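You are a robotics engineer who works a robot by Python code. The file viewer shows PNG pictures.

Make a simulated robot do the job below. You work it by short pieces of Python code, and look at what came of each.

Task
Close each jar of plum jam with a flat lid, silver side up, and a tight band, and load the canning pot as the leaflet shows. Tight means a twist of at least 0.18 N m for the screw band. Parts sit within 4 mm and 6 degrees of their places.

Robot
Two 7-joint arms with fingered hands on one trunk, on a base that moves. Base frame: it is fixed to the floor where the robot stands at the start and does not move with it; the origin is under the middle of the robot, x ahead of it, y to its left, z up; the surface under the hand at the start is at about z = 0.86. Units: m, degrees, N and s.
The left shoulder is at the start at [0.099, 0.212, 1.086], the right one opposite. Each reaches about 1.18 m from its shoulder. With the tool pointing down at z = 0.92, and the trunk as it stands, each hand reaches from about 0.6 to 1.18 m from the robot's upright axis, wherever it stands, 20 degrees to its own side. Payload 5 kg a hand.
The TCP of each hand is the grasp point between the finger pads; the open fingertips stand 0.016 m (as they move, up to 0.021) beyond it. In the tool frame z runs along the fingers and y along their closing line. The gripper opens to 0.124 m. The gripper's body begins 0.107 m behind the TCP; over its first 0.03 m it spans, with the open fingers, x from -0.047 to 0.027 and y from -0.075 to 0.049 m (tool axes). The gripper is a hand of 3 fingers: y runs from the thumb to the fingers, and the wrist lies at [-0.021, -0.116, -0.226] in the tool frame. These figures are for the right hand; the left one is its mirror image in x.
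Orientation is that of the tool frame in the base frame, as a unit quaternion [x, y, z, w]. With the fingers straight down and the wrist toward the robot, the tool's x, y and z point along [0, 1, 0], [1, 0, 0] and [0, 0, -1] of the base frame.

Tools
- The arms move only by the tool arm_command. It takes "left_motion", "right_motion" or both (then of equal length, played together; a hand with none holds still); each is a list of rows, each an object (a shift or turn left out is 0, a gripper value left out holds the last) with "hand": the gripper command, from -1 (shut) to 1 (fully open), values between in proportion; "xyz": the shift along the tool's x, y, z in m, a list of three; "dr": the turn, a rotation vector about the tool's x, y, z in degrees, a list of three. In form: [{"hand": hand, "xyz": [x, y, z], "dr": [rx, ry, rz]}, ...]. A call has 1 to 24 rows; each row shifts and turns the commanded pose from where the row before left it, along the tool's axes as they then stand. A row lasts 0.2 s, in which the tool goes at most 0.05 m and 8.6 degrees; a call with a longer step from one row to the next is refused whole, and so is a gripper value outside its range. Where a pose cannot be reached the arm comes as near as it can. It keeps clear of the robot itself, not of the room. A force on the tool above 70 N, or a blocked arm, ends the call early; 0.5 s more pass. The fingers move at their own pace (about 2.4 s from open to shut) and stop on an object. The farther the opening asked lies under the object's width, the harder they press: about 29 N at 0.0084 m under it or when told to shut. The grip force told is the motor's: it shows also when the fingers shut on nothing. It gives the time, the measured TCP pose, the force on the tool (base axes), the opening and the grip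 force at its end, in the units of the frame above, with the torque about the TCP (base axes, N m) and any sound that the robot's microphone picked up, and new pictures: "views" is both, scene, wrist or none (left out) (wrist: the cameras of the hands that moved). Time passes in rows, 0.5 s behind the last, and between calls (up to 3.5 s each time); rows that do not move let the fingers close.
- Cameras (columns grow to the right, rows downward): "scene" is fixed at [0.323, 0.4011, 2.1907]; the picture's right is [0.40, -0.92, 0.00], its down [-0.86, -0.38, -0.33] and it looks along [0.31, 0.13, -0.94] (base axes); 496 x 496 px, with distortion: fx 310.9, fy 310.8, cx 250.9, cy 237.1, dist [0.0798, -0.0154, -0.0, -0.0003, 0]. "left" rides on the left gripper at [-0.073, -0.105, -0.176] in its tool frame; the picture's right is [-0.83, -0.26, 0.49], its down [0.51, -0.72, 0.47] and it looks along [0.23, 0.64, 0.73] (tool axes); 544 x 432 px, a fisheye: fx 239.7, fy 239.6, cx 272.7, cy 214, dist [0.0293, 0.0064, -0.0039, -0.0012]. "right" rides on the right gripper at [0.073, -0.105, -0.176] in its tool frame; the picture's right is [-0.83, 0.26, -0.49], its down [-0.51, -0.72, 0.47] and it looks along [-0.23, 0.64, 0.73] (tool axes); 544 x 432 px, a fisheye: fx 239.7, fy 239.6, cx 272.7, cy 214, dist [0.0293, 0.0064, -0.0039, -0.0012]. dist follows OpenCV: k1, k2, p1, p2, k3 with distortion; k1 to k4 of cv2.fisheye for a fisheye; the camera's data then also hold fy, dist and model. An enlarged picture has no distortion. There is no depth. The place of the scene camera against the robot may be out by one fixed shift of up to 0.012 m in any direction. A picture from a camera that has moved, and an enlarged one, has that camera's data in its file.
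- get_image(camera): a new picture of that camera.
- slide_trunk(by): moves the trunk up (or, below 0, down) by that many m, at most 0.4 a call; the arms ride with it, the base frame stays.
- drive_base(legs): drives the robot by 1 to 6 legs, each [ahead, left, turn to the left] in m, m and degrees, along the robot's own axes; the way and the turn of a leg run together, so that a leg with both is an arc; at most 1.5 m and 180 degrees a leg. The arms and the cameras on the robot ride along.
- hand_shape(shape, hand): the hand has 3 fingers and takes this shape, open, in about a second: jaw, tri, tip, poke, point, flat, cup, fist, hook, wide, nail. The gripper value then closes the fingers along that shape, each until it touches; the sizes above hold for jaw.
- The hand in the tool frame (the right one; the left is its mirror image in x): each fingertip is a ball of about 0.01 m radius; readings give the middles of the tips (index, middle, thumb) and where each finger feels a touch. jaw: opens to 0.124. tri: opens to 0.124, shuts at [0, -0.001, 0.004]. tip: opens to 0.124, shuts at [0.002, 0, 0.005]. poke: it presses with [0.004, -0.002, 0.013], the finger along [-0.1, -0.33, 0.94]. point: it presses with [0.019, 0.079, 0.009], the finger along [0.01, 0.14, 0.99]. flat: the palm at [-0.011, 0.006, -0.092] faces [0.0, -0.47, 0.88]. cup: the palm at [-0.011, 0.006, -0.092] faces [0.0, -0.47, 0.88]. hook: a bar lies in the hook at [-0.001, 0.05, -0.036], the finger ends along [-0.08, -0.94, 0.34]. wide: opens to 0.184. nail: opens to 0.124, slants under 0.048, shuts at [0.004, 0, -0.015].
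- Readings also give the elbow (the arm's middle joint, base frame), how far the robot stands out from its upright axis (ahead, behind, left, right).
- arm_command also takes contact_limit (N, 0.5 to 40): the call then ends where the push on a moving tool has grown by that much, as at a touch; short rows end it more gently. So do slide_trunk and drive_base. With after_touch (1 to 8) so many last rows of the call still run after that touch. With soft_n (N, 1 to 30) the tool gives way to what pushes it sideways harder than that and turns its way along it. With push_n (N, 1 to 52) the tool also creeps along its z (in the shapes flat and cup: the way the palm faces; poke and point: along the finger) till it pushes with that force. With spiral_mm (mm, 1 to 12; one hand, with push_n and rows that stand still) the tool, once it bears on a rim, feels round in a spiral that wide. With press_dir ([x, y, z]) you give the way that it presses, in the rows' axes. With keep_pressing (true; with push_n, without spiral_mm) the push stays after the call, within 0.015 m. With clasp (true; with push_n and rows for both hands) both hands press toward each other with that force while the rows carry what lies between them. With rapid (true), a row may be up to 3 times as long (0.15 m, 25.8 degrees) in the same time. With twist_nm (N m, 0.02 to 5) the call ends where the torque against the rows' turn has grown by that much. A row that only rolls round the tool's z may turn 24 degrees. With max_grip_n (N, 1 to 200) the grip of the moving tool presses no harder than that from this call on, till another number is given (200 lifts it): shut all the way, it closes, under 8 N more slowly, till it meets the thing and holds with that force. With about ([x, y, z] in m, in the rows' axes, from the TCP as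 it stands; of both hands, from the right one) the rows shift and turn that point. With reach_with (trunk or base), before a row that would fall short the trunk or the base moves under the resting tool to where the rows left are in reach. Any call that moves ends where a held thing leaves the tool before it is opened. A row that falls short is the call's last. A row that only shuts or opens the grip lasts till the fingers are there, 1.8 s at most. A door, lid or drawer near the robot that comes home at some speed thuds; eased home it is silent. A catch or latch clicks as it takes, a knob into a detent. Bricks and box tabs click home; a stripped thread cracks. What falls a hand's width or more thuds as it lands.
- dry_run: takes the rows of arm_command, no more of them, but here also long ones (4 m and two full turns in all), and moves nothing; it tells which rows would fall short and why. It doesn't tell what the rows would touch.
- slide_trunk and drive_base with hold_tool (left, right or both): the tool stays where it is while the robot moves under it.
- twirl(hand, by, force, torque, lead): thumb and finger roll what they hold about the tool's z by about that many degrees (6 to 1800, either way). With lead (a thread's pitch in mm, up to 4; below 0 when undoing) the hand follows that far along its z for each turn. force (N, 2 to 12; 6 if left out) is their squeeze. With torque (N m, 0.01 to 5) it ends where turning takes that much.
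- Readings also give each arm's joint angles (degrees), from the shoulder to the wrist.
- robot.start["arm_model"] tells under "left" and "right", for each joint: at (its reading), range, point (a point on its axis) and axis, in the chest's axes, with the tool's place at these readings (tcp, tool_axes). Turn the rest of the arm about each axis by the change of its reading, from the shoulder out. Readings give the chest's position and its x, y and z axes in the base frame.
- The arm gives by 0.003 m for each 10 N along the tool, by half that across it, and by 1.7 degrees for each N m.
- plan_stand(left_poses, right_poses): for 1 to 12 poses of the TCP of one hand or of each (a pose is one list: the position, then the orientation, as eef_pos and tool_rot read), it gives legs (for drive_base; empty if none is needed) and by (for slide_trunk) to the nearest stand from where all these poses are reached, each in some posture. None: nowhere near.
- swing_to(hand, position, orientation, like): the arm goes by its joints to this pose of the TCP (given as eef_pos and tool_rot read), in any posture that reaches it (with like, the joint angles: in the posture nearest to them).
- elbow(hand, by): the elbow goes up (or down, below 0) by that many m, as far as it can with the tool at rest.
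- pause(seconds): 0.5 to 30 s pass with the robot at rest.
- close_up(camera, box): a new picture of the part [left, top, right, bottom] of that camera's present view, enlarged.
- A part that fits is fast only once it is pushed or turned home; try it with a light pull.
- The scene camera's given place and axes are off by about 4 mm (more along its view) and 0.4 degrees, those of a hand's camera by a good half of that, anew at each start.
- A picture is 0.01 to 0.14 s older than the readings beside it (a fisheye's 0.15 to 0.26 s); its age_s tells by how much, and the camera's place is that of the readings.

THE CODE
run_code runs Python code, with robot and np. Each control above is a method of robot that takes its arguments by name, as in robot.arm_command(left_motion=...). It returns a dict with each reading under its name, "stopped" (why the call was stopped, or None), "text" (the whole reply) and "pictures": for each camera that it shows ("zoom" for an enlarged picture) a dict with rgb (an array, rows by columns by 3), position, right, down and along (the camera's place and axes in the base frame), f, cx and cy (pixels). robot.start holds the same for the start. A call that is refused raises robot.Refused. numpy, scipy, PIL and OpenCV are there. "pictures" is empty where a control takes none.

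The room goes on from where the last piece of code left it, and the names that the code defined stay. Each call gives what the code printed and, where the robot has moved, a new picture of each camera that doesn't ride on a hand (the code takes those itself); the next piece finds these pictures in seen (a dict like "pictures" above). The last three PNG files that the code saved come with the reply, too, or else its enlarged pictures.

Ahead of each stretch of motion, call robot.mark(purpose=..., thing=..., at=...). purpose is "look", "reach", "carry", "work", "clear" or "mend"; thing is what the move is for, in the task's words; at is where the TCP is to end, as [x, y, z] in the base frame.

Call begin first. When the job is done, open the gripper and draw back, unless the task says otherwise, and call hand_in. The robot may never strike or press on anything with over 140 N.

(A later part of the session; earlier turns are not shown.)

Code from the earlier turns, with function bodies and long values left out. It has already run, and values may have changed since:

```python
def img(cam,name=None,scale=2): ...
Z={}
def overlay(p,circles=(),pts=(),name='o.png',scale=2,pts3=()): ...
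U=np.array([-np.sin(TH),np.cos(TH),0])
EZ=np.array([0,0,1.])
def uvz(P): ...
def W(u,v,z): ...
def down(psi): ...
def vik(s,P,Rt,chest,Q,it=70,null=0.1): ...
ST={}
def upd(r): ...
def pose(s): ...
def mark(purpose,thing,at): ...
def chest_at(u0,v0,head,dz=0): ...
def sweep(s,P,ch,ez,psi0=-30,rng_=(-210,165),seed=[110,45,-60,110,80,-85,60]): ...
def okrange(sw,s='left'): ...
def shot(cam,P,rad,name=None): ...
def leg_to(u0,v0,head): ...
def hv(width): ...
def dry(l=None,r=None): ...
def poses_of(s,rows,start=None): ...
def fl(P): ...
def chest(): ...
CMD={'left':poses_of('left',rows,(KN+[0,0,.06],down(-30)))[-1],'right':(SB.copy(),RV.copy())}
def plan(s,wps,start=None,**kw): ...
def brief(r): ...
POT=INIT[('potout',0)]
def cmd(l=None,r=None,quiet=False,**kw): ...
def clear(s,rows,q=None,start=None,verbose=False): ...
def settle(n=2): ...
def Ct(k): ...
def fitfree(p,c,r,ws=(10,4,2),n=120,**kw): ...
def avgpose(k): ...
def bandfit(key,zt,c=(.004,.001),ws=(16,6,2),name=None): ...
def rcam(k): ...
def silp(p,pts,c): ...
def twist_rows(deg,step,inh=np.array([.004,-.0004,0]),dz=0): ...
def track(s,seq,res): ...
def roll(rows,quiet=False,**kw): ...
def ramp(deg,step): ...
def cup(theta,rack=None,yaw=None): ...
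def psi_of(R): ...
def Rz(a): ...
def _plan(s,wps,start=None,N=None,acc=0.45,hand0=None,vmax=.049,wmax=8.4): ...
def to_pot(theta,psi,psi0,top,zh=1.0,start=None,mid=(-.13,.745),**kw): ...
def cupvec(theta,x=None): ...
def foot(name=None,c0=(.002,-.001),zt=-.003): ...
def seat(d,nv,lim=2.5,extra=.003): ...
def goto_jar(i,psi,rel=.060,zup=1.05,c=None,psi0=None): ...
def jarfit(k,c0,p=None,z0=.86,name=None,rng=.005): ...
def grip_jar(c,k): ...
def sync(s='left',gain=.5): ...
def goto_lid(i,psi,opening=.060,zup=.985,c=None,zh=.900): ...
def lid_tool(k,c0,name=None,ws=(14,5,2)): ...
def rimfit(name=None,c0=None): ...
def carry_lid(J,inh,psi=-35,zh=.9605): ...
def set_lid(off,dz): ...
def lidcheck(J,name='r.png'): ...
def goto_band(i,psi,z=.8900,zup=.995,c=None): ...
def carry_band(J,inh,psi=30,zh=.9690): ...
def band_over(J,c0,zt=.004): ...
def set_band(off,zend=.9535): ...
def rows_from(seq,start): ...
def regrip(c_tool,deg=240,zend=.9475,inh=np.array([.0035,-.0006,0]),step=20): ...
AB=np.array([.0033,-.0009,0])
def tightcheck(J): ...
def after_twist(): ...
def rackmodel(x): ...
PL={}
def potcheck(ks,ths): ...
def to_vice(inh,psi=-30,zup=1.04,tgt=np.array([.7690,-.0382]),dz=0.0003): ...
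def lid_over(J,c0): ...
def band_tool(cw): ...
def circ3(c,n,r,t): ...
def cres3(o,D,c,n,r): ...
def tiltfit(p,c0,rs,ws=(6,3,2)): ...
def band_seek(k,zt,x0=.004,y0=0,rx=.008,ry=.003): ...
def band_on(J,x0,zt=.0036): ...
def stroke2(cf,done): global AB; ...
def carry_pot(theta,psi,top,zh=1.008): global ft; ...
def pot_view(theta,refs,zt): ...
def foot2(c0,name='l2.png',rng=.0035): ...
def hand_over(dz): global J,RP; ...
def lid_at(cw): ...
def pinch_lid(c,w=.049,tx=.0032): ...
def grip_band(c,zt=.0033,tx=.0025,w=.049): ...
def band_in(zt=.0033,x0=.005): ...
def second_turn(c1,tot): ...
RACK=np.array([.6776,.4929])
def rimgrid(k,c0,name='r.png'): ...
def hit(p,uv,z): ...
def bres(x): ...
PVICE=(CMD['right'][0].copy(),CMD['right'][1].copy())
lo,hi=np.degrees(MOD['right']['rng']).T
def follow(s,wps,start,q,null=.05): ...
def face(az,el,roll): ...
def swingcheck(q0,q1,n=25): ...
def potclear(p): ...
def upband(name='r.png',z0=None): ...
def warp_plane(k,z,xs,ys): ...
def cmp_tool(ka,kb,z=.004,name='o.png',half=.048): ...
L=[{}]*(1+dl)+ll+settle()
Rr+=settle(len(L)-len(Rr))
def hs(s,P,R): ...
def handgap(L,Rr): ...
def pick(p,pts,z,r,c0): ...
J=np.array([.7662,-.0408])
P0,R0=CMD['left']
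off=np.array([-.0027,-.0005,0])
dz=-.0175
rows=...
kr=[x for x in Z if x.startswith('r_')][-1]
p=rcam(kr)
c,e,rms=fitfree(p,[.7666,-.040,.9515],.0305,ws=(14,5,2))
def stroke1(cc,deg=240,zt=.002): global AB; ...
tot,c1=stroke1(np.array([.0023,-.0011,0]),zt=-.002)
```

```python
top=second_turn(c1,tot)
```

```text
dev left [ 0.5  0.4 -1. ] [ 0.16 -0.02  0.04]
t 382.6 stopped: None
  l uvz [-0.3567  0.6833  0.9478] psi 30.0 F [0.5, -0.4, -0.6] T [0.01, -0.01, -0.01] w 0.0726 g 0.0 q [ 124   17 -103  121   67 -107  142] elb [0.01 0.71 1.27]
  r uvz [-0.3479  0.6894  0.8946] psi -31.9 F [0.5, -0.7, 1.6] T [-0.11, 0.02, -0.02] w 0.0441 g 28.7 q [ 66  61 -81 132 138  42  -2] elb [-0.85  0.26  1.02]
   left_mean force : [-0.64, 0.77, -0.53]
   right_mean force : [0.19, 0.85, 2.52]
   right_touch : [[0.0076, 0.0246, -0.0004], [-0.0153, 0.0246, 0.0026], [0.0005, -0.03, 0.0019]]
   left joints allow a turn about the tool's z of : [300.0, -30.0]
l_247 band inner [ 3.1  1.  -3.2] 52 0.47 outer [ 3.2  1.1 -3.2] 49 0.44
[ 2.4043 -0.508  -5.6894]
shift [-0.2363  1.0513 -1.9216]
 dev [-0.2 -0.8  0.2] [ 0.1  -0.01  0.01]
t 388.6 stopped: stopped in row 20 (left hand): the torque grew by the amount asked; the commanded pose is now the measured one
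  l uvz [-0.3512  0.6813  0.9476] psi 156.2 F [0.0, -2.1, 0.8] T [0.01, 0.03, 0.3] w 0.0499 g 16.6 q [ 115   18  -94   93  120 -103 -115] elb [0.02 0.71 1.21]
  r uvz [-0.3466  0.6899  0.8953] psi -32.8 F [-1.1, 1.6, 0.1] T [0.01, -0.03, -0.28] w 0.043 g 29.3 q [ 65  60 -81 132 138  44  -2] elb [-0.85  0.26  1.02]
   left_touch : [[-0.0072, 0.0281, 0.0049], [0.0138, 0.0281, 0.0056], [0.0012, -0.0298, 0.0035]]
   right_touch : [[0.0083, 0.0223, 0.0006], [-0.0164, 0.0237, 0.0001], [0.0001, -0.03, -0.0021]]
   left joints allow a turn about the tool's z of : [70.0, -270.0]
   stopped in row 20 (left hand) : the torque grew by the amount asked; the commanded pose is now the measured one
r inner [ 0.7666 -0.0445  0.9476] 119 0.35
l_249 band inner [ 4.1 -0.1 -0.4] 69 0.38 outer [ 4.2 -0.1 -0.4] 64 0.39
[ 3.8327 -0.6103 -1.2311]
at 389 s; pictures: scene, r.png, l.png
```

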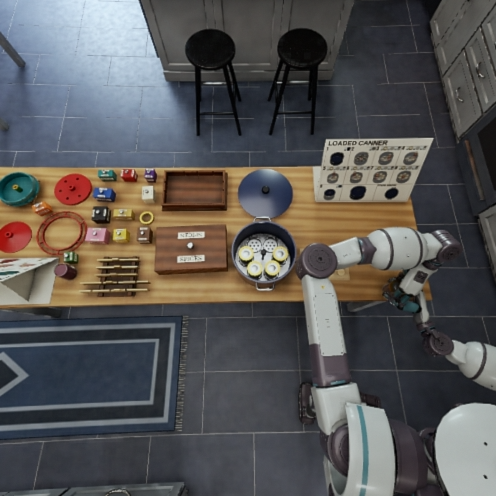

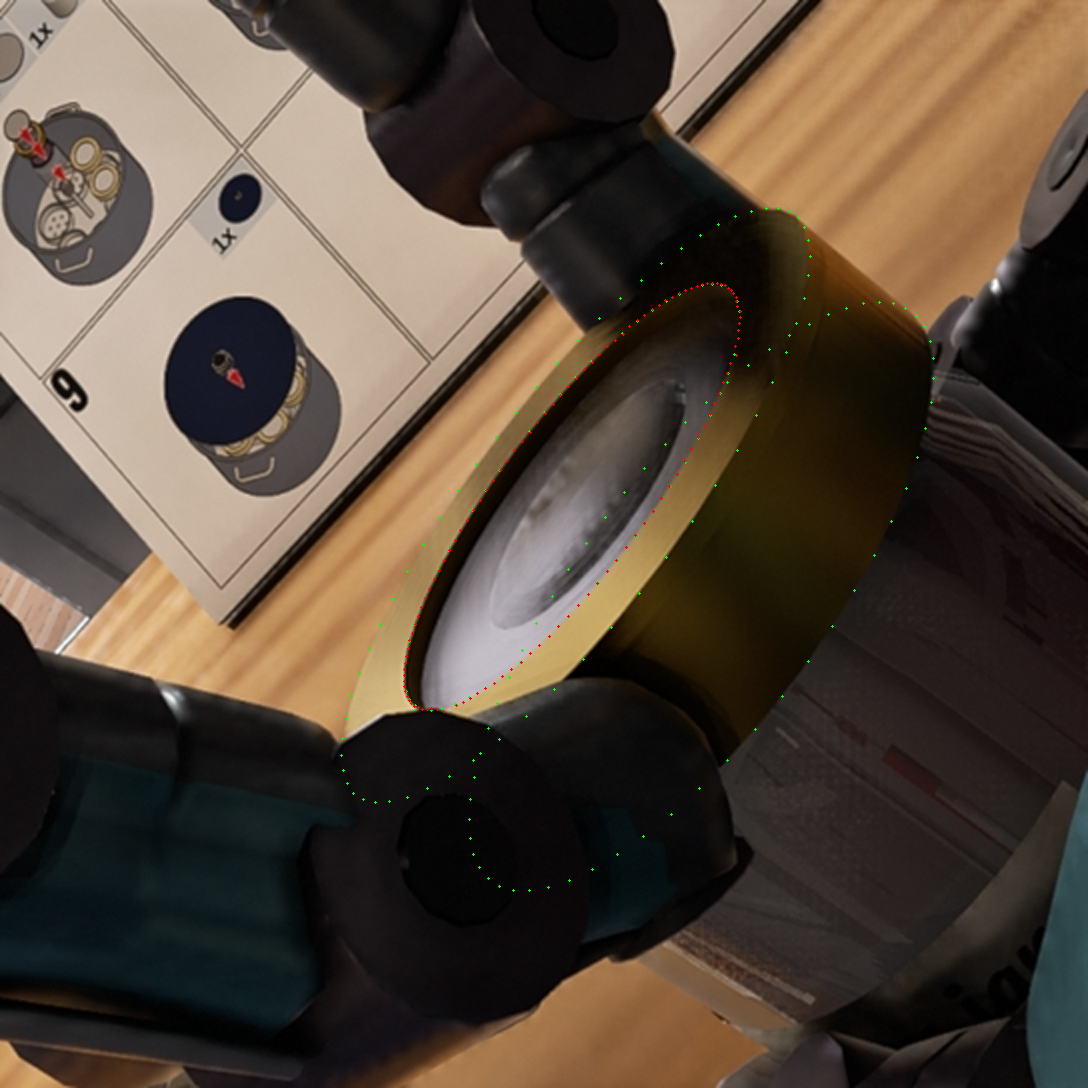

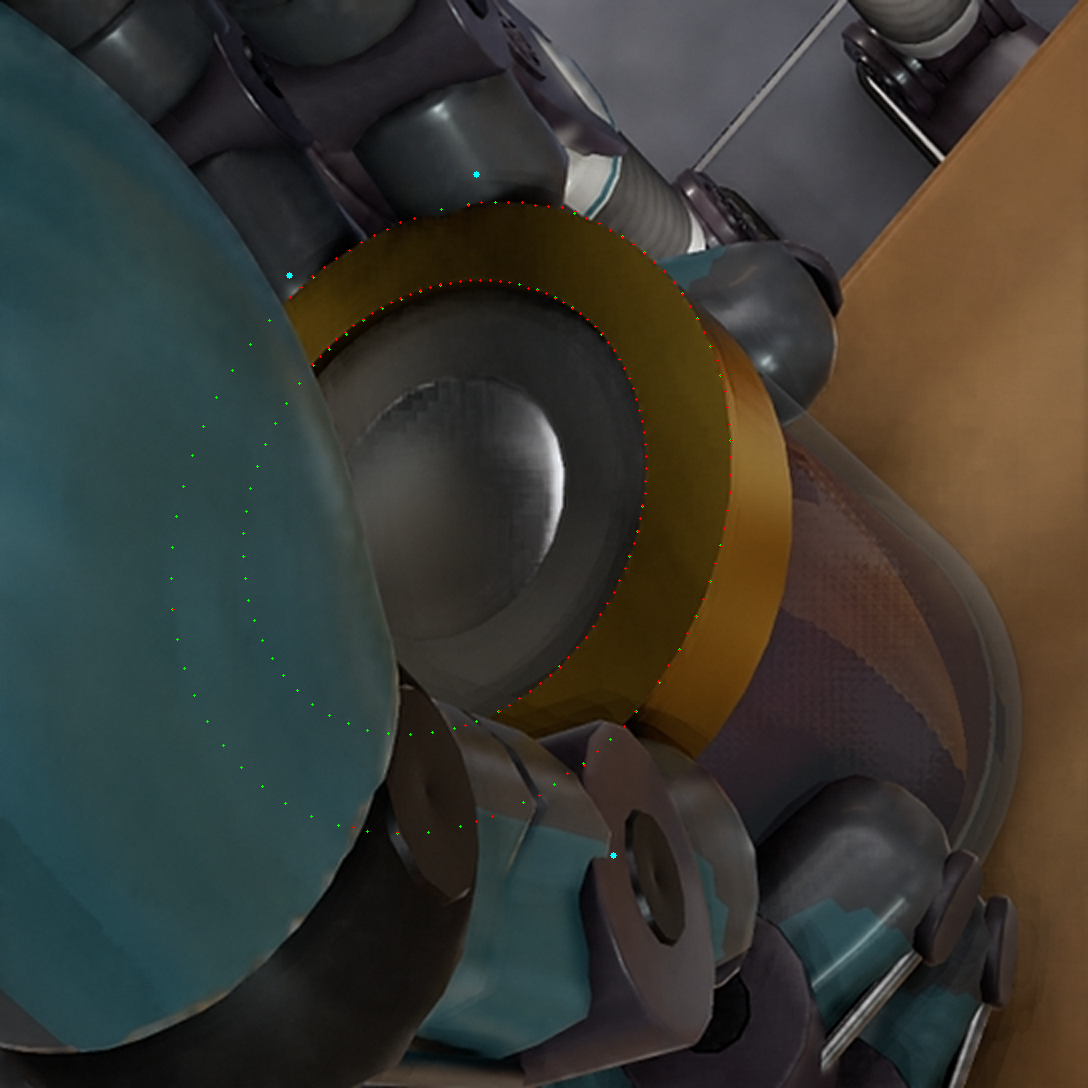

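```python
print(PL,POT)
for t in range(30,390,60): print(t,uvz(np.r_[cup(t),0]).round(4),np.linalg.norm(cup(t)-POT).round(4))
def fingerclear(theta,psi,others,w=.060,tx=.0035):
    c=cup(theta); R=down(psi); P=np.r_[c,.961]-R@[tx,0,0]; h=w/2+.0108
    S=np.array([[-.009,h-.001,.0045,.0115],[.016,h-.001,.0045,.0115],[0,-h-.001,.0035,.0115],[-.009,h+.010,-.022,.015],[.016,h+.010,-.022,.015],[0,-h-.008,-.028,.017]])
    X=P+S[:,:3]@R.T; wall=(.122-np.linalg.norm(X[:,:2]-POT,axis=1)-S[:,3]).min()
    nb=min((np.hypot(np.maximum(0,np.linalg.norm(X[:,:2]-cup(t)-PL.get(t,0),axis=1)-.0305),np.maximum(0,X[:,2]-.9615))-S[:,3]).min() for t in others)
    post=(np.linalg.norm(X[:,:2]-RACK,axis=1)-S[:,3]).min()
    return round(wall*1000),round(nb*1000),round(post*1000)
for psi in range(-180,181,10): print(psi,fingerclear(330,psi,(90,150,210,270)),end=' | ')
print()
```

```text
{90: array([0.0016, 0.0002]), 150: array([0.0004, 0.0005]), 210: array([0.0019, 0.0009]), 270: array([-0.001 ,  0.0015])} [0.6792 0.4917]
30 [0.2054 0.8823 0.    ] 0.0711
90 [0.2415 0.821  0.    ] 0.0729
150 [0.2065 0.7591 0.    ] 0.0729
210 [0.1354 0.7585 0.    ] 0.0711
270 [0.0993 0.8198 0.    ] 0.0694
330 [0.1343 0.8817 0.    ] 0.0693
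-180 (-8, -11, 11) | -170 (-5, -12, 19) | -160 (-1, -12, 28) | -150 (4, -10, 37) | -140 (10, -12, 45) | -130 (16, -12, 53) | -120 (11, -10, 60) | -110 (5, -5, 58) | -100 (0, 1, 50) | -90 (-5, 8, 42) | -80 (-9, 15, 34) | -70 (-11, 23, 25) | -60 (-13, 30, 17) | -50 (-14, 29, 10) | -40 (-15, 22, 6) | -30 (-14, 15, 6) | -20 (-15, 7, 10) | -10 (-15, 0, 17) | 0 (-14, -6, 25) | 10 (-12, -11, 33) | 20 (-9, -12, 41) | 30 (-5, -12, 50) | 40 (-1, -9, 58) | 50 (4, -4, 65) | 60 (10, 3, 59) | 70 (11, 10, 52) | 80 (5, 17, 45) | 90 (0, 24, 36) | 100 (-4, 30, 27) | 110 (-8, 30, 18) | 120 (-10, 27, 10) | 130 (-12, 20, 5) | 140 (-13, 13, 4) | 150 (-13, 5, 9) | 160 (-12, -1, 4) | 170 (-11, -7, 5) | 180 (-8, -11, 11) | 
at 389 s; pictures: none, as the robot has not moved
```

```python
rows,Ph,wm=carry_pot(330,69,top); print(len(rows),Ph)
L=[{}]+rows+settle(); Rr=[{'hand':hv(.09)}]+settle(len(L)-1); d=dry(L,Rr)
for P,R in poses_of('left',rows,CMD['left']): print(uvz(P).round(2),round(psi_of(R)),end='; ')
```

```text
foot expected [ 0.0042 -0.001   0.0868]
wmax 15
23 rows: pot clearance 0.154, joint margin 5, err 0.000, end q [ 121   66  -93  109   58 -108  117] elb [0.36 0.53 1.24]
23 [0.7521 0.4861 1.0068]
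Traceback (most recent call last):
  File "code212", line 2, in <module>
    L=[{}]+rows+settle(); Rr=[{'hand':hv(.09)}]+settle(len(L)-1); d=dry(L,Rr)
                                                                    ~~~^^^^^^
  File "code31", line 9, in dry
    d=robot.dry_run(**kw); t=[x for x in d['text'].split('\n') if 'fingertips' not in x]; print(len(l or r),'rows;',t); return d
Refused: the rows must be a list of 1 to 24 entries
at 389 s; pictures: none, as the robot has not moved
```

```python
d=dry(rows+[{}]); assert 'short' not in d['text']
mark('carry','closed jar of plum jam',Ph)
r=cmd([{}],[{'hand':hv(.09)}],quiet=True); r=cmd(rows+[{}],rapid=True)
fw=pot_view(330,(210,270),top[2])
```

```text
24 rows; ['every row is in reach']
 dev left [ 0.6 -0.2 -1.3] [-0.39  0.06  0.02]
t 395.9 stopped: None
  l uvz [0.1341 0.8853 1.0055] psi 69.0 F [-0.6, -0.6, -3.9] T [0.01, -0.03, -0.05] w 0.0505 g 16.5 q [ 133   65 -108  110   62 -103  120] elb [0.36 0.53 1.28]
  r uvz [-0.3468  0.69    0.8951] psi -32.3 F [0.0, -0.4, 0.4] T [-0.02, 0.01, 0.04] w 0.0889 g 0.0 q [ 66  60 -81 132 138  43  -2] elb [-0.85  0.26  1.02]
   left_touch : [[-0.0068, 0.0267, 0.005], [0.0137, 0.0284, 0.0043], [0.0007, -0.0288, 0.0042]]
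   left joints allow a turn about the tool's z of : [270.0, -60.0]
l_251 band inner [ 6.9 -1.2 -1.2] 55 0.44 outer [ 7.2 -0.9 -1.2] 42 0.39
foot [ 4.  -0.9 85.8] 88 0.47
foot world [0.7469 0.485  0.9178] by pose [1.3 0.3]
210 band [0.6353 0.4341 0.9599] 120 0.14 [0.6364 0.4338 0.9611] 120 0.14 offset by it [-0.3 -2.2]
270 band [0.7039 0.427  0.9599] 101 0.37 [0.7045 0.4268 0.9611] 110 0.17 offset by it [ 0.2 -2.1]
['l_254'] rack [0.6768 0.489  0.874 ] tilt [-0. -0.] yaw 53.41 n [1] rms 0.0
['l_254'] rack [0.6768 0.489  0.874 ] tilt [0. 0.] yaw 53.41 n [1] rms 0.0
offset by holes [  2.   -3.  -42.9]
at 396 s; pictures: scene, l.png, l2.png, s.png
```

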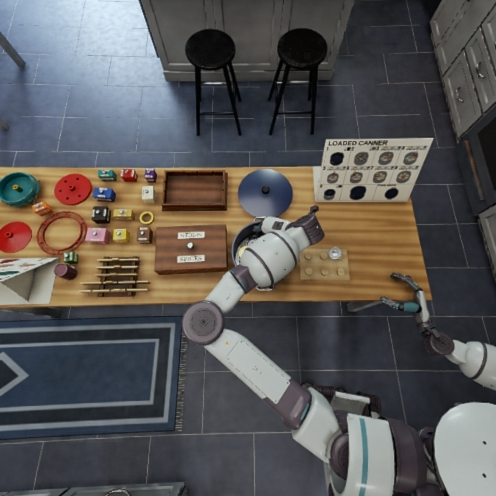

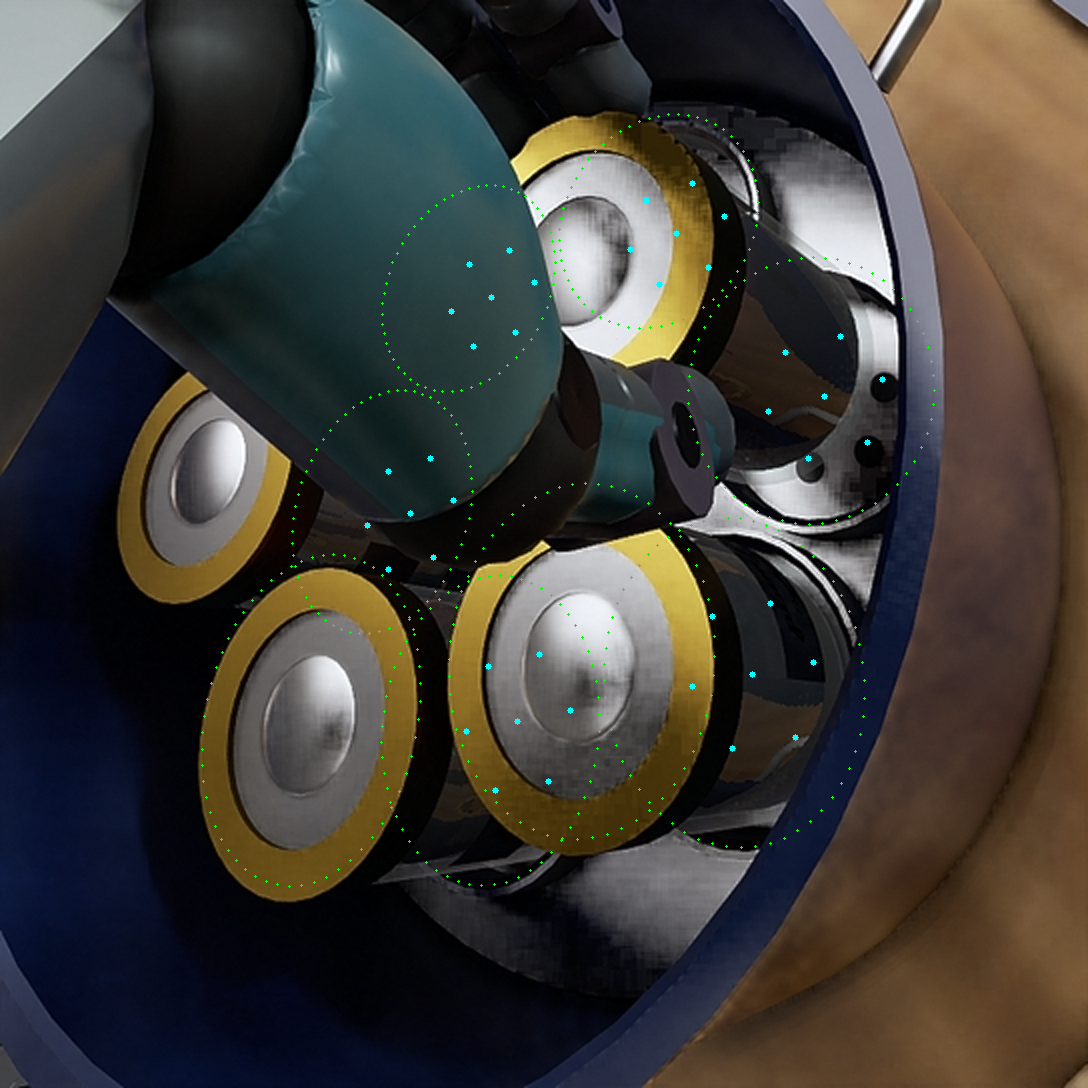

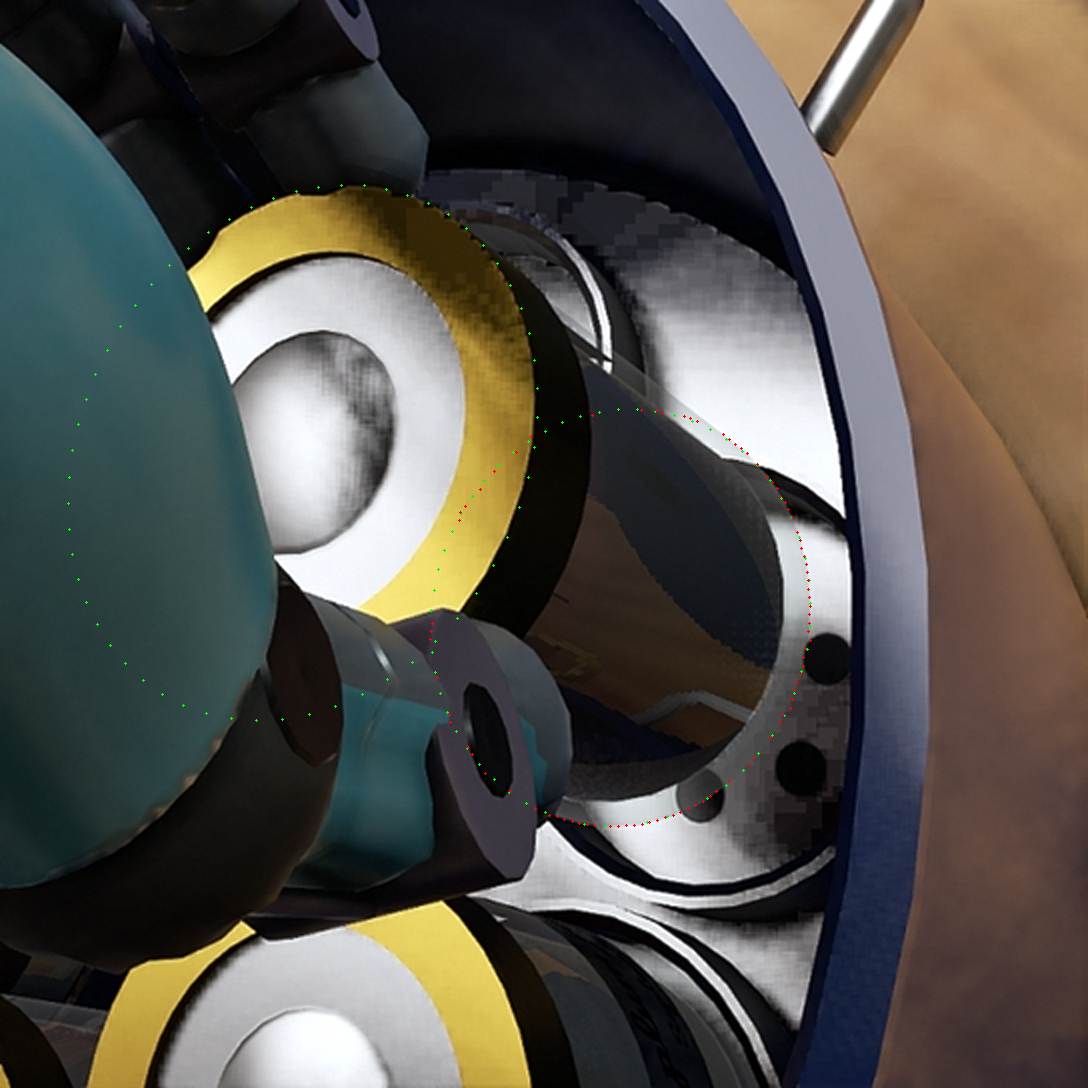

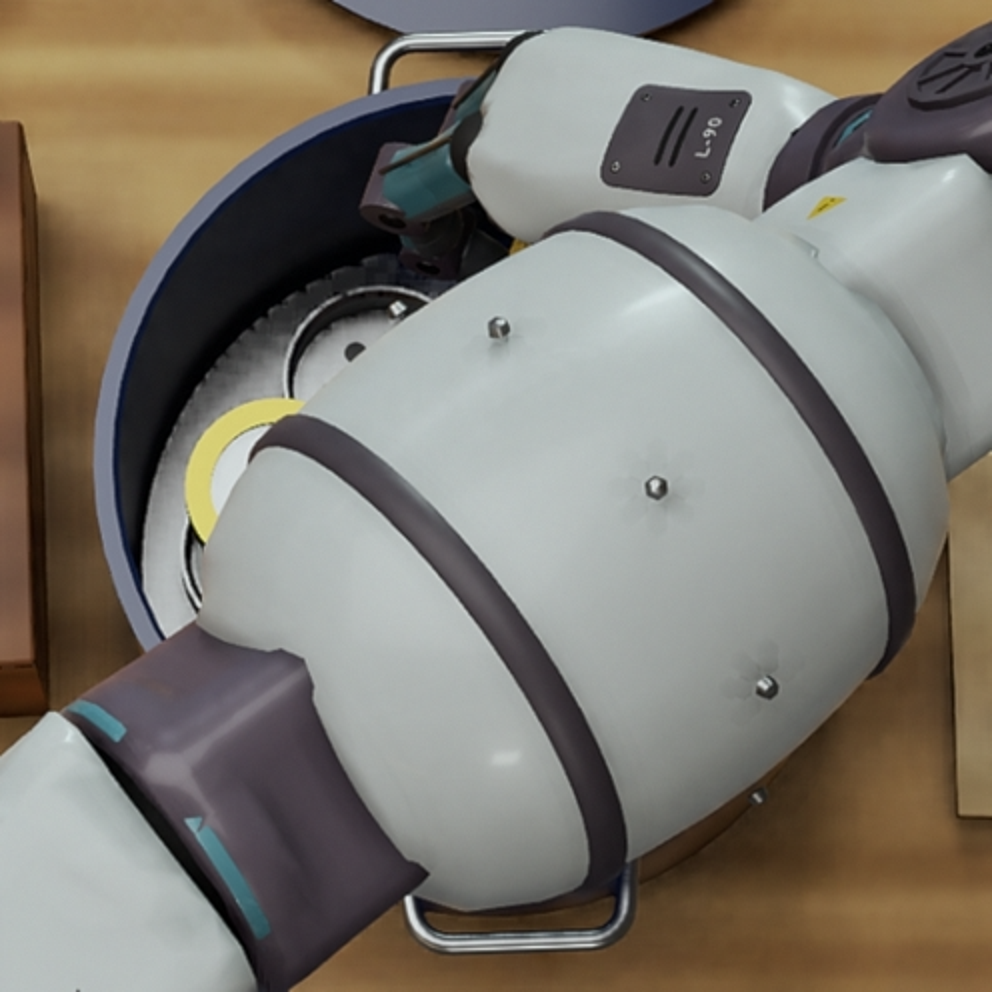

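```python
sync('left',.4); P0,R0=CMD['left']; mark('carry','closed jar of plum jam',[*cup(330),.961])
r=seat(R0.T@[.0014,-.0025,.8735-fw[2]],R0.T@-EZ)
kc=shot('left',[*cup(330),.93],.09,'l.png'); cc=band_in(zt=-.0012,x0=.006)
```

```text
dev left [ 1.3  1.  -0. ] [-0.13  0.08  0.01]
t 398.8 stopped: stopped in row 10 (left hand): the force on the tool changed by as much as was asked; the commanded pose now lies on the row's line, as far along as the tool got
  l uvz [0.1321 0.8866 0.9616] psi 69.0 F [1.0, 0.2, -1.0] T [-0.01, -0.01, 0.03] w 0.0505 g 15.5 q [ 129   65 -109  109   60 -100  122] elb [0.36 0.53 1.26]
  r uvz [-0.3469  0.69    0.8951] psi -32.3 F [0.0, -0.1, 0.4] T [-0.03, 0.02, 0.02] w 0.0889 g 0.0 q [ 65  60 -81 132 138  43  -2] elb [-0.85  0.26  1.02]
   left_touch : [[-0.0064, 0.0277, 0.0047], [0.0146, 0.0289, 0.0038], [0.0017, -0.0293, 0.004]]
   left joints allow a turn about the tool's z of : [270.0, -60.0]
   stopped in row 10 (left hand) : the force on the tool changed by as much as was asked; the commanded pose now lies on the row's line, as far along as the tool got
sank 0.04390000000000005 of 0.04428903546194303
l_257 band inner [ 6.7 -1.3 -1.2] 59 0.54 outer [ 6.9 -1.1 -1.2] 40 0.4
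free [ 7.1063 -0.422   0.2547]
at 399 s; pictures: scene, l.png
```

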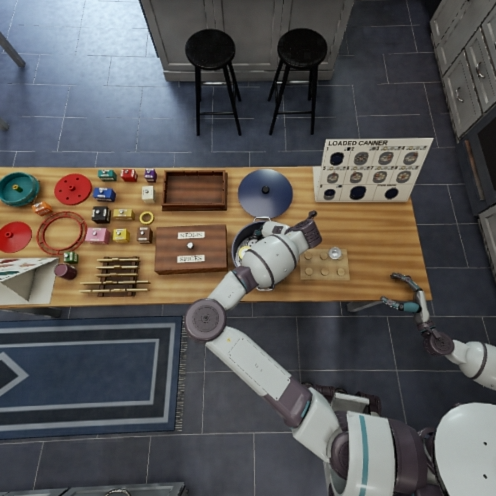

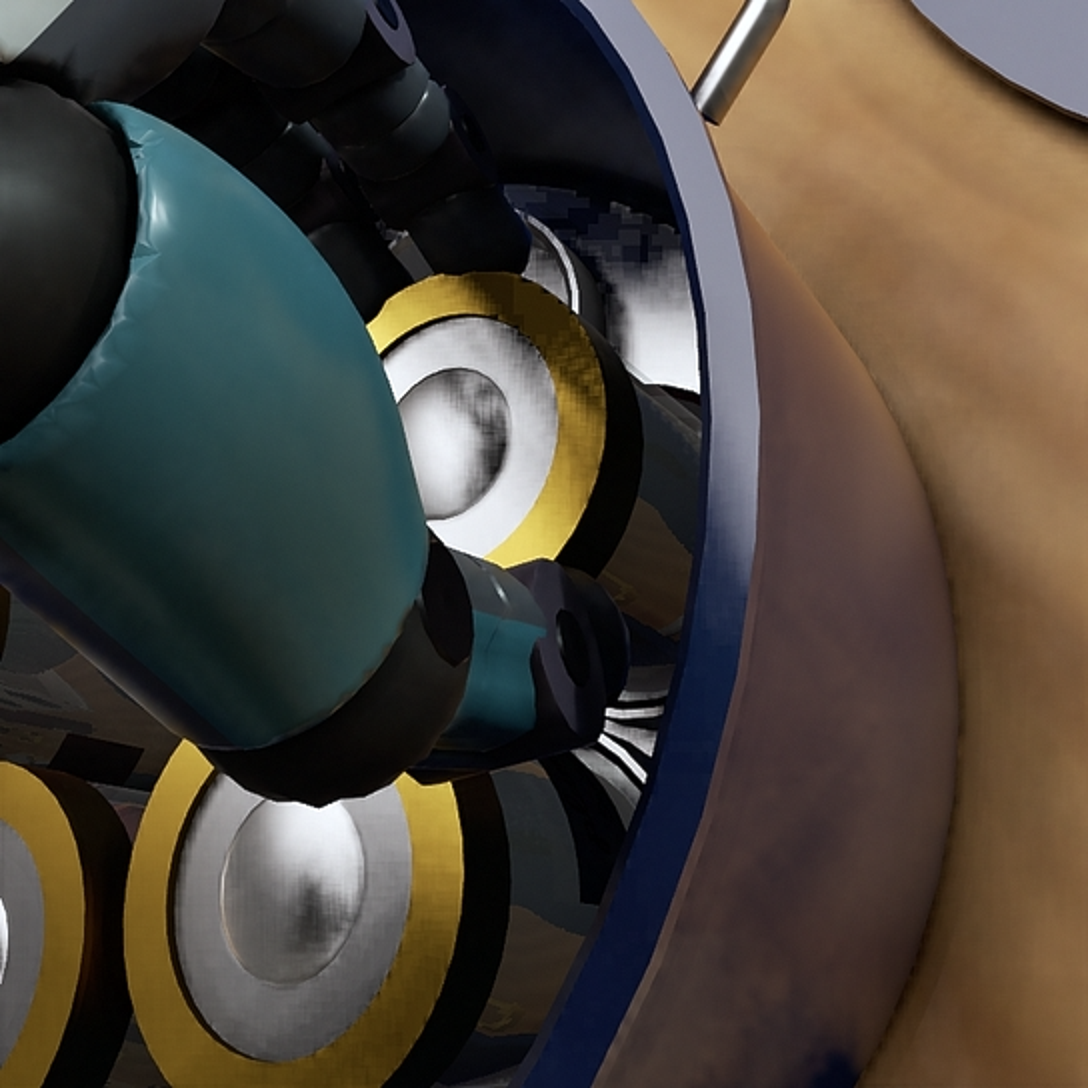

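```python
print(ST['robot x, y, heading'],chest())
k1_=shot('scene',W(.95,.80,.9),.17,'s.png'); k2_=shot('scene',W(.69,1.02,.87),.13,'s2.png')
```

```text
[0.2009, -0.1392, 14.6] (array([ 0.2542, -0.1262,  1.2374]), array([[ 0.8548, -0.2517,  0.4538],
       [ 0.2223,  0.9678,  0.1181],
       [-0.4689, -0.0001,  0.8833]]))
at 399 s; pictures: s.png, s2.png
```

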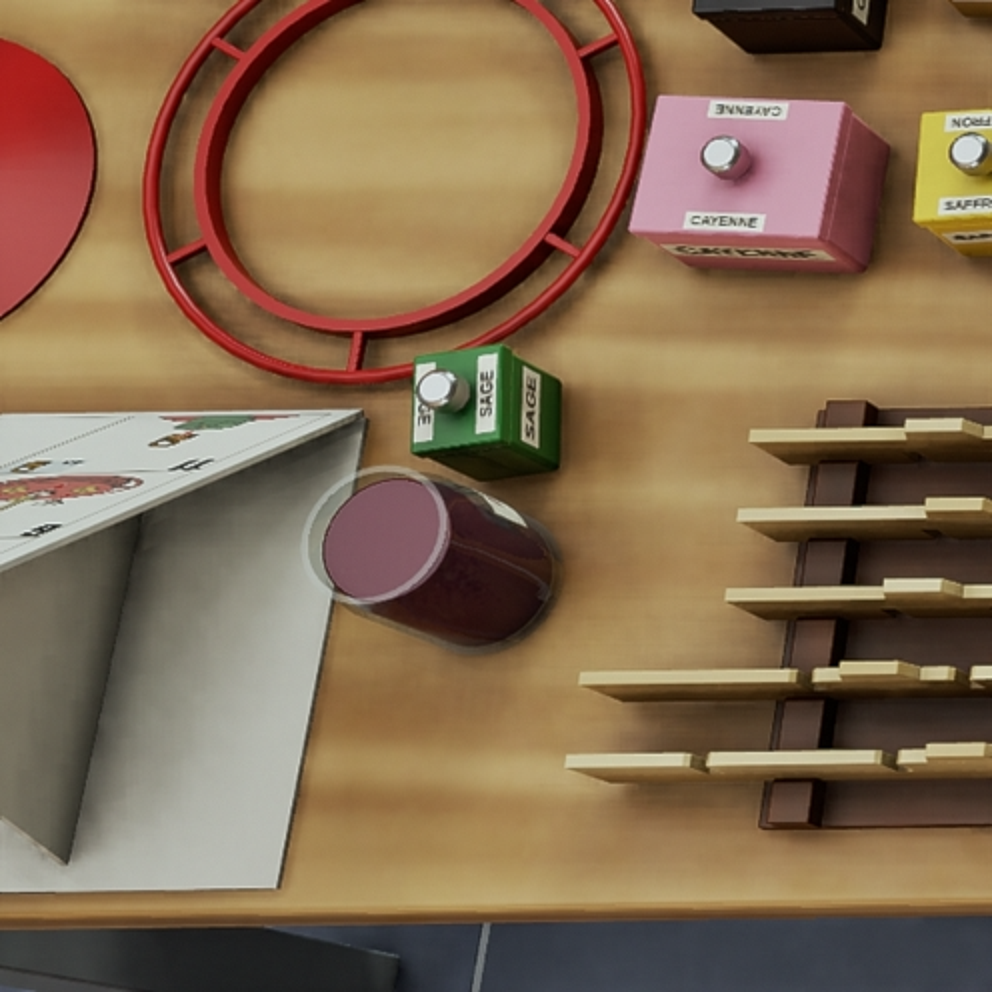

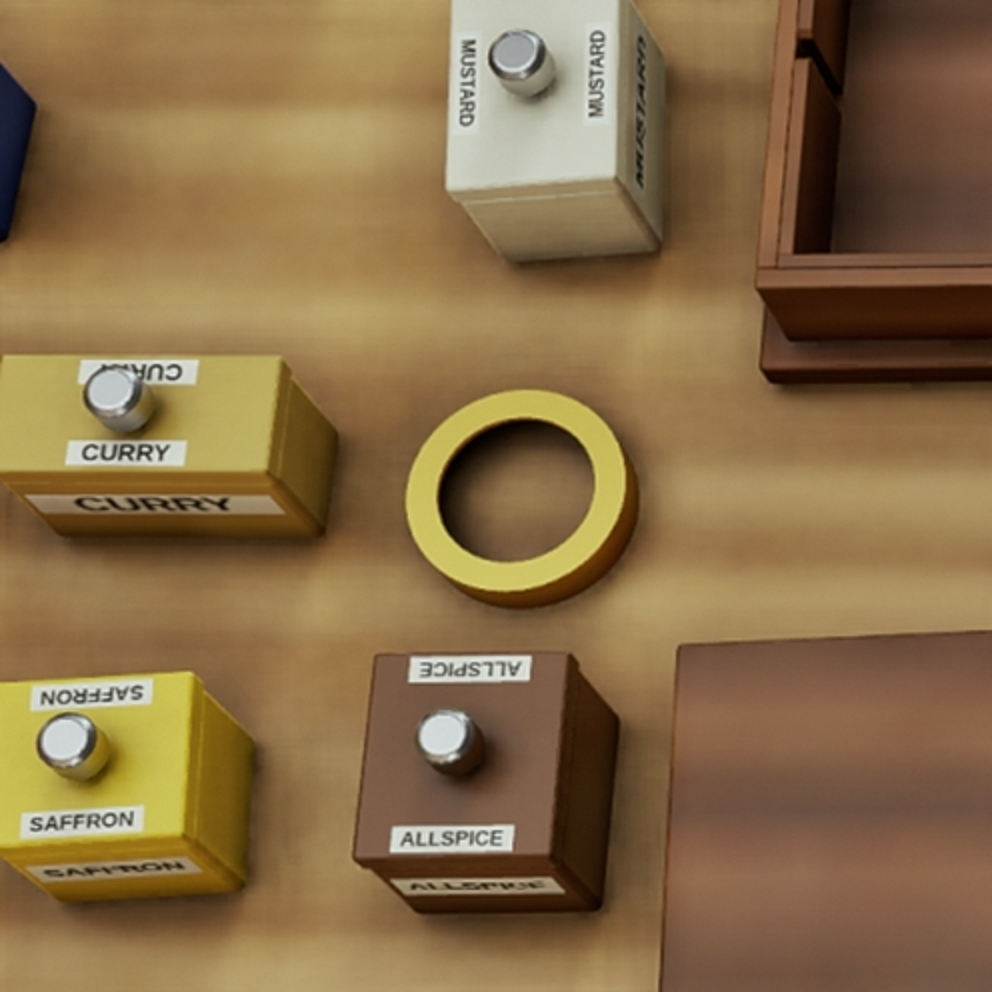

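```python
cp,cR=chest(); x,y,hd=ST['robot x, y, heading']; Rb=Rz(hd); CH1=(Rb.T@(cp-[x,y,0]),Rb.T@cR); print(CH1[0])
seedL=np.radians([[110,45,-90,100,70,-90,60],[120,20,-100,110,70,-100,130],[105,30,-85,60,100,-70,20]])
def best(s,P,R,ch,seeds=seedL,zmin=1.12):
    Q,e,p=vik(s,P,R,ch,seeds,it=60,null=.08); Qd=np.degrees(Q); m=np.minimum(Qd-lo,hi-Qd).min(1); m=np.where(e<.002,m,-e*1000); m=np.minimum(m,np.where(p[:,3,2]<zmin,0,99)); i=m.argmax(); return int(round(m[i])),Qd[i],p[i]
def rollrange(Jp,ch,ez=1.27):
    sw=sweep('left',np.r_[Jp,.95],ch,ez,rng_=(-255,90)); return okrange(sw)
seedR=np.radians([[65,60,-81,132,138,42,-1]])
for u0,v0,head in ((.13,.126,-10),(.18,.126,-10),(.22,.126,-10),(.18,.16,-10),(.20,.15,-20),(.25,.15,-20),(.15,.15,0),(-.21,.126,-10)):
    ch=chest_at(u0,v0,head); Jp=W(-.03 if u0>0 else -.352,.683,0)[:2]
    Pv=PVICE[0]+np.r_[Jp-[.7678,-.0396],0.003]
    print((u0,v0,head),'roll',rollrange(Jp,ch),rollrange(Jp,ch,1.2),'vice',best('right',Pv,PVICE[1],ch,seedR,.9)[0],'band',[best('left',W(.69,1.02,.877),down(a),ch)[0] for a in (-60,37)],'jar',[best('left',W(.982,.768,.94),down(a),ch)[0] for a in (-20,10)],
      'lid',[best('left',W(-.15,.845,.88),down(a),ch)[0] for a in (-120,-45,0,45)],'cup',[best('left',np.r_[cup(30),z],down(-60),ch)[0] for z in (.961,1.11)],'cover',[best('left',W(.15,1.142,.905),down(a),ch)[0] for a in (-30,0)])
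```

```text
[ 0.0549 -0.0009  1.2374]
(0.13, 0.126, -10) roll [[-255, 60]] [[-225, 15]] vice 12 band [36, 56] jar [37, 45] lid [37, 44, 31, 14] cup [38, 39] cover [55, 53]
(0.18, 0.126, -10) roll [[-255, 60]] [[-225, 15]] vice 14 band [43, 52] jar [42, 42] lid [0, 38, 29, 14] cup [38, 40] cover [51, 49]
(0.22, 0.126, -10) roll [[-255, 60]] [[-225, 15]] vice 15 band [46, 49] jar [45, 41] lid [25, 33, 25, 12] cup [39, 40] cover [47, 44]
(0.18, 0.16, -10) roll [[-255, 45]] [[-225, 15]] vice 11 band [47, 51] jar [43, 39] lid [33, 39, 29, 13] cup [33, 34] cover [55, 51]
(0.2, 0.15, -20) roll [[-255, 45]] [[-240, 15]] vice 16 band [40, 52] jar [30, 26] lid [44, 46, 27, 13] cup [29, 31] cover [62, 50]
(0.25, 0.15, -20) roll [[-255, 45]] [[-225, 15]] vice 18 band [43, 48] jar [28, 25] lid [38, 43, 28, 13] cup [30, 32] cover [61, 49]
(0.15, 0.15, 0) roll [[-255, 60]] [[-225, 15]] vice 7 band [40, 52] jar [43, 54] lid [0, 30, 21, 9] cup [40, 41] cover [41, 39]
(-0.21, 0.126, -10) roll [[-255, 60]] [[-225, 15]] vice 12 band [-316, -171] jar [-204, -215] lid [42, 30, 24, 14] cup [51, 41] cover [50, 62]
at 399 s; pictures: none, as the robot has not moved
```

```python
sync('left',.4); sync('right',.5); P0,R0=CMD['left']; Pl=W(.51,.755,1.05); Rl=down(5)
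ll=plan('left',[(np.r_[P0[:2],1.02],R0,{'v':.035}),(np.r_[P0[:2],1.07],R0,{'r':.035}),(Pl,Rl,{'hand':hv(.078)})])
P0r,R0r=CMD['right']; Pr=PVICE[0]-U*.05-PVICE[1][:,2]*.035+EZ*.04
rr_=plan('right',[(Pr,PVICE[1])],N=6); L=[{'hand':hv(.060)}]+ll; Rr=[{}]+rr_; Rr+=settle(len(L)-len(Rr)); clear('left',L); clear('right',Rr); d=dry(L,Rr); assert 'short' not in d['text']
mark('clear','closed jar of plum jam in the rack',Pl); r=cmd(L,Rr)
ks=shot('scene',[*POT,.95],.16,'s.png'); potcheck(ks,(90,150,210,270,330))
```

```text
14 rows: pot clearance 0.129, joint margin 8, err 0.000, end q [126 108 -89  95  87 -61   3] elb [0.46 0.2  1.21]
14 rows: pot clearance 0.536, joint margin 8, err 0.000, end q [ 69  74 -80 136 136  36   8] elb [-0.89  0.2   1.1 ]
14 rows; ['every row is in reach']
 dev left [-1.7 -0.9  2.9] [ 0.05 -0.32  0.29]
 dev right [-1.  -0.6  1. ] [ 0.02 -0.13 -0.21]
t 403.0 stopped: None
  l uvz [0.5083 0.7541 1.0529] psi 5.3 F [-0.4, -0.4, 0.9] T [-0.02, -0.03, 0.0] w 0.0764 g 0.0 q [ 145  108 -102   96   82  -68    2] elb [0.46 0.21 1.17]
  r uvz [-0.4303  0.6712  0.9428] psi -31.9 F [0.0, -0.7, 0.3] T [-0.02, 0.02, 0.0] w 0.0889 g 0.1 q [ 66  73 -78 135 136  35   7] elb [-0.89  0.2   1.1 ]
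   left joints allow a turn about the tool's z of : [130.0, -100.0]
   right joints allow a turn about the tool's z of : [20.0, -320.0]
['s_260'] rack [0.6769 0.4919 0.8735] tilt [0. 0.] yaw 53.96 n [7] rms 0.28
90 band r 30.28 88 0.2 vs cup [1.6 0.5] button vs band [ 0.2 -0.8]
150 band r 30.29 89 0.21 vs cup [0.1 0.9] button vs band [-0.2  0.8]
210 band r 30.29 89 0.19 vs cup [1.4 1.2] button vs band [-0.5  0.1]
270 band r 30.32 89 0.13 vs cup [-1.4  1.7] button vs band [-0.3 -0.3]
330 band r 30.34 90 0.16 vs cup [-1.4 -1.2] button vs band [-0.5 -0. ]
at 403 s; pictures: scene, s.png
```

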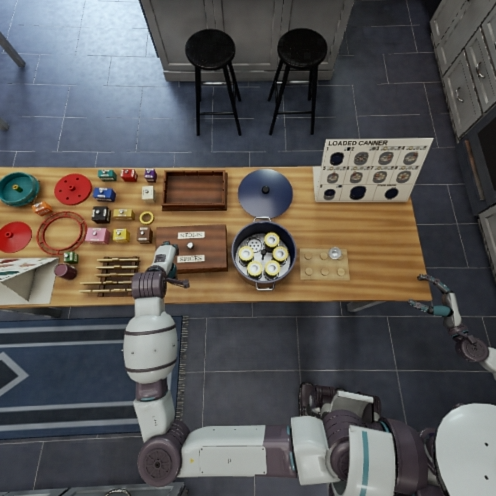

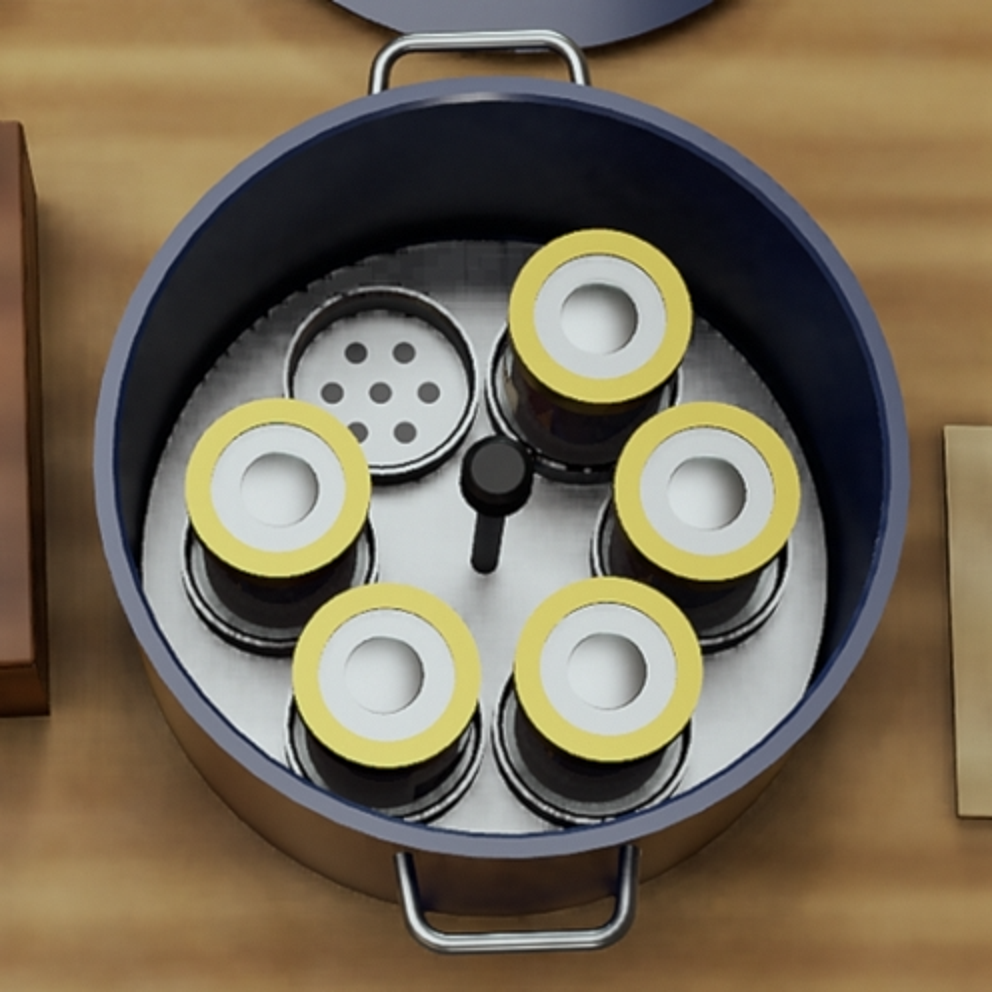

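```python
kSall=shot('scene',W(-.09,.8,.87),.16,'s.png'); leg=leg_to(.16,.126,-9.7); print(leg)
mark('reach','sixth jar of plum jam',W(.88,.755,1.05))
r=upd(robot.drive_base(legs=[leg])); brief(r); print(ST['robot x, y, heading'],uvz([*ST['robot x, y, heading'][:2],0]))
for s in ('left','right'): CMD[s]=pose(s)
img('left','l.png'); kj=shot('left',W(.982,.768,.91),.10,'l2.png')
```

```text
[-0.06208438130759146, 0.36428806748153886, 1.7763568394002505e-15]
t 406.9 stopped: None
  l uvz [0.8746 0.7507 1.0523] psi 5.3 F [0.3, -0.7, 0.2] T [-0.05, 0.01, 0.0] w 0.0764 g 0.0 q [ 145  108 -102   96   82  -68    2] elb [0.83 0.21 1.17]
  r uvz [-0.0632  0.6718  0.9426] psi -31.7 F [0.8, -0.3, -0.1] T [-0.02, -0.01, -0.02] w 0.0889 g 0.0 q [ 66  73 -78 135 136  35   7] elb [-0.53  0.19  1.1 ]
[0.0464, 0.1915, 14.8] [0.1554 0.1211 0.    ]
at 407 s; pictures: scene, s.png, l.png, l2.png
```

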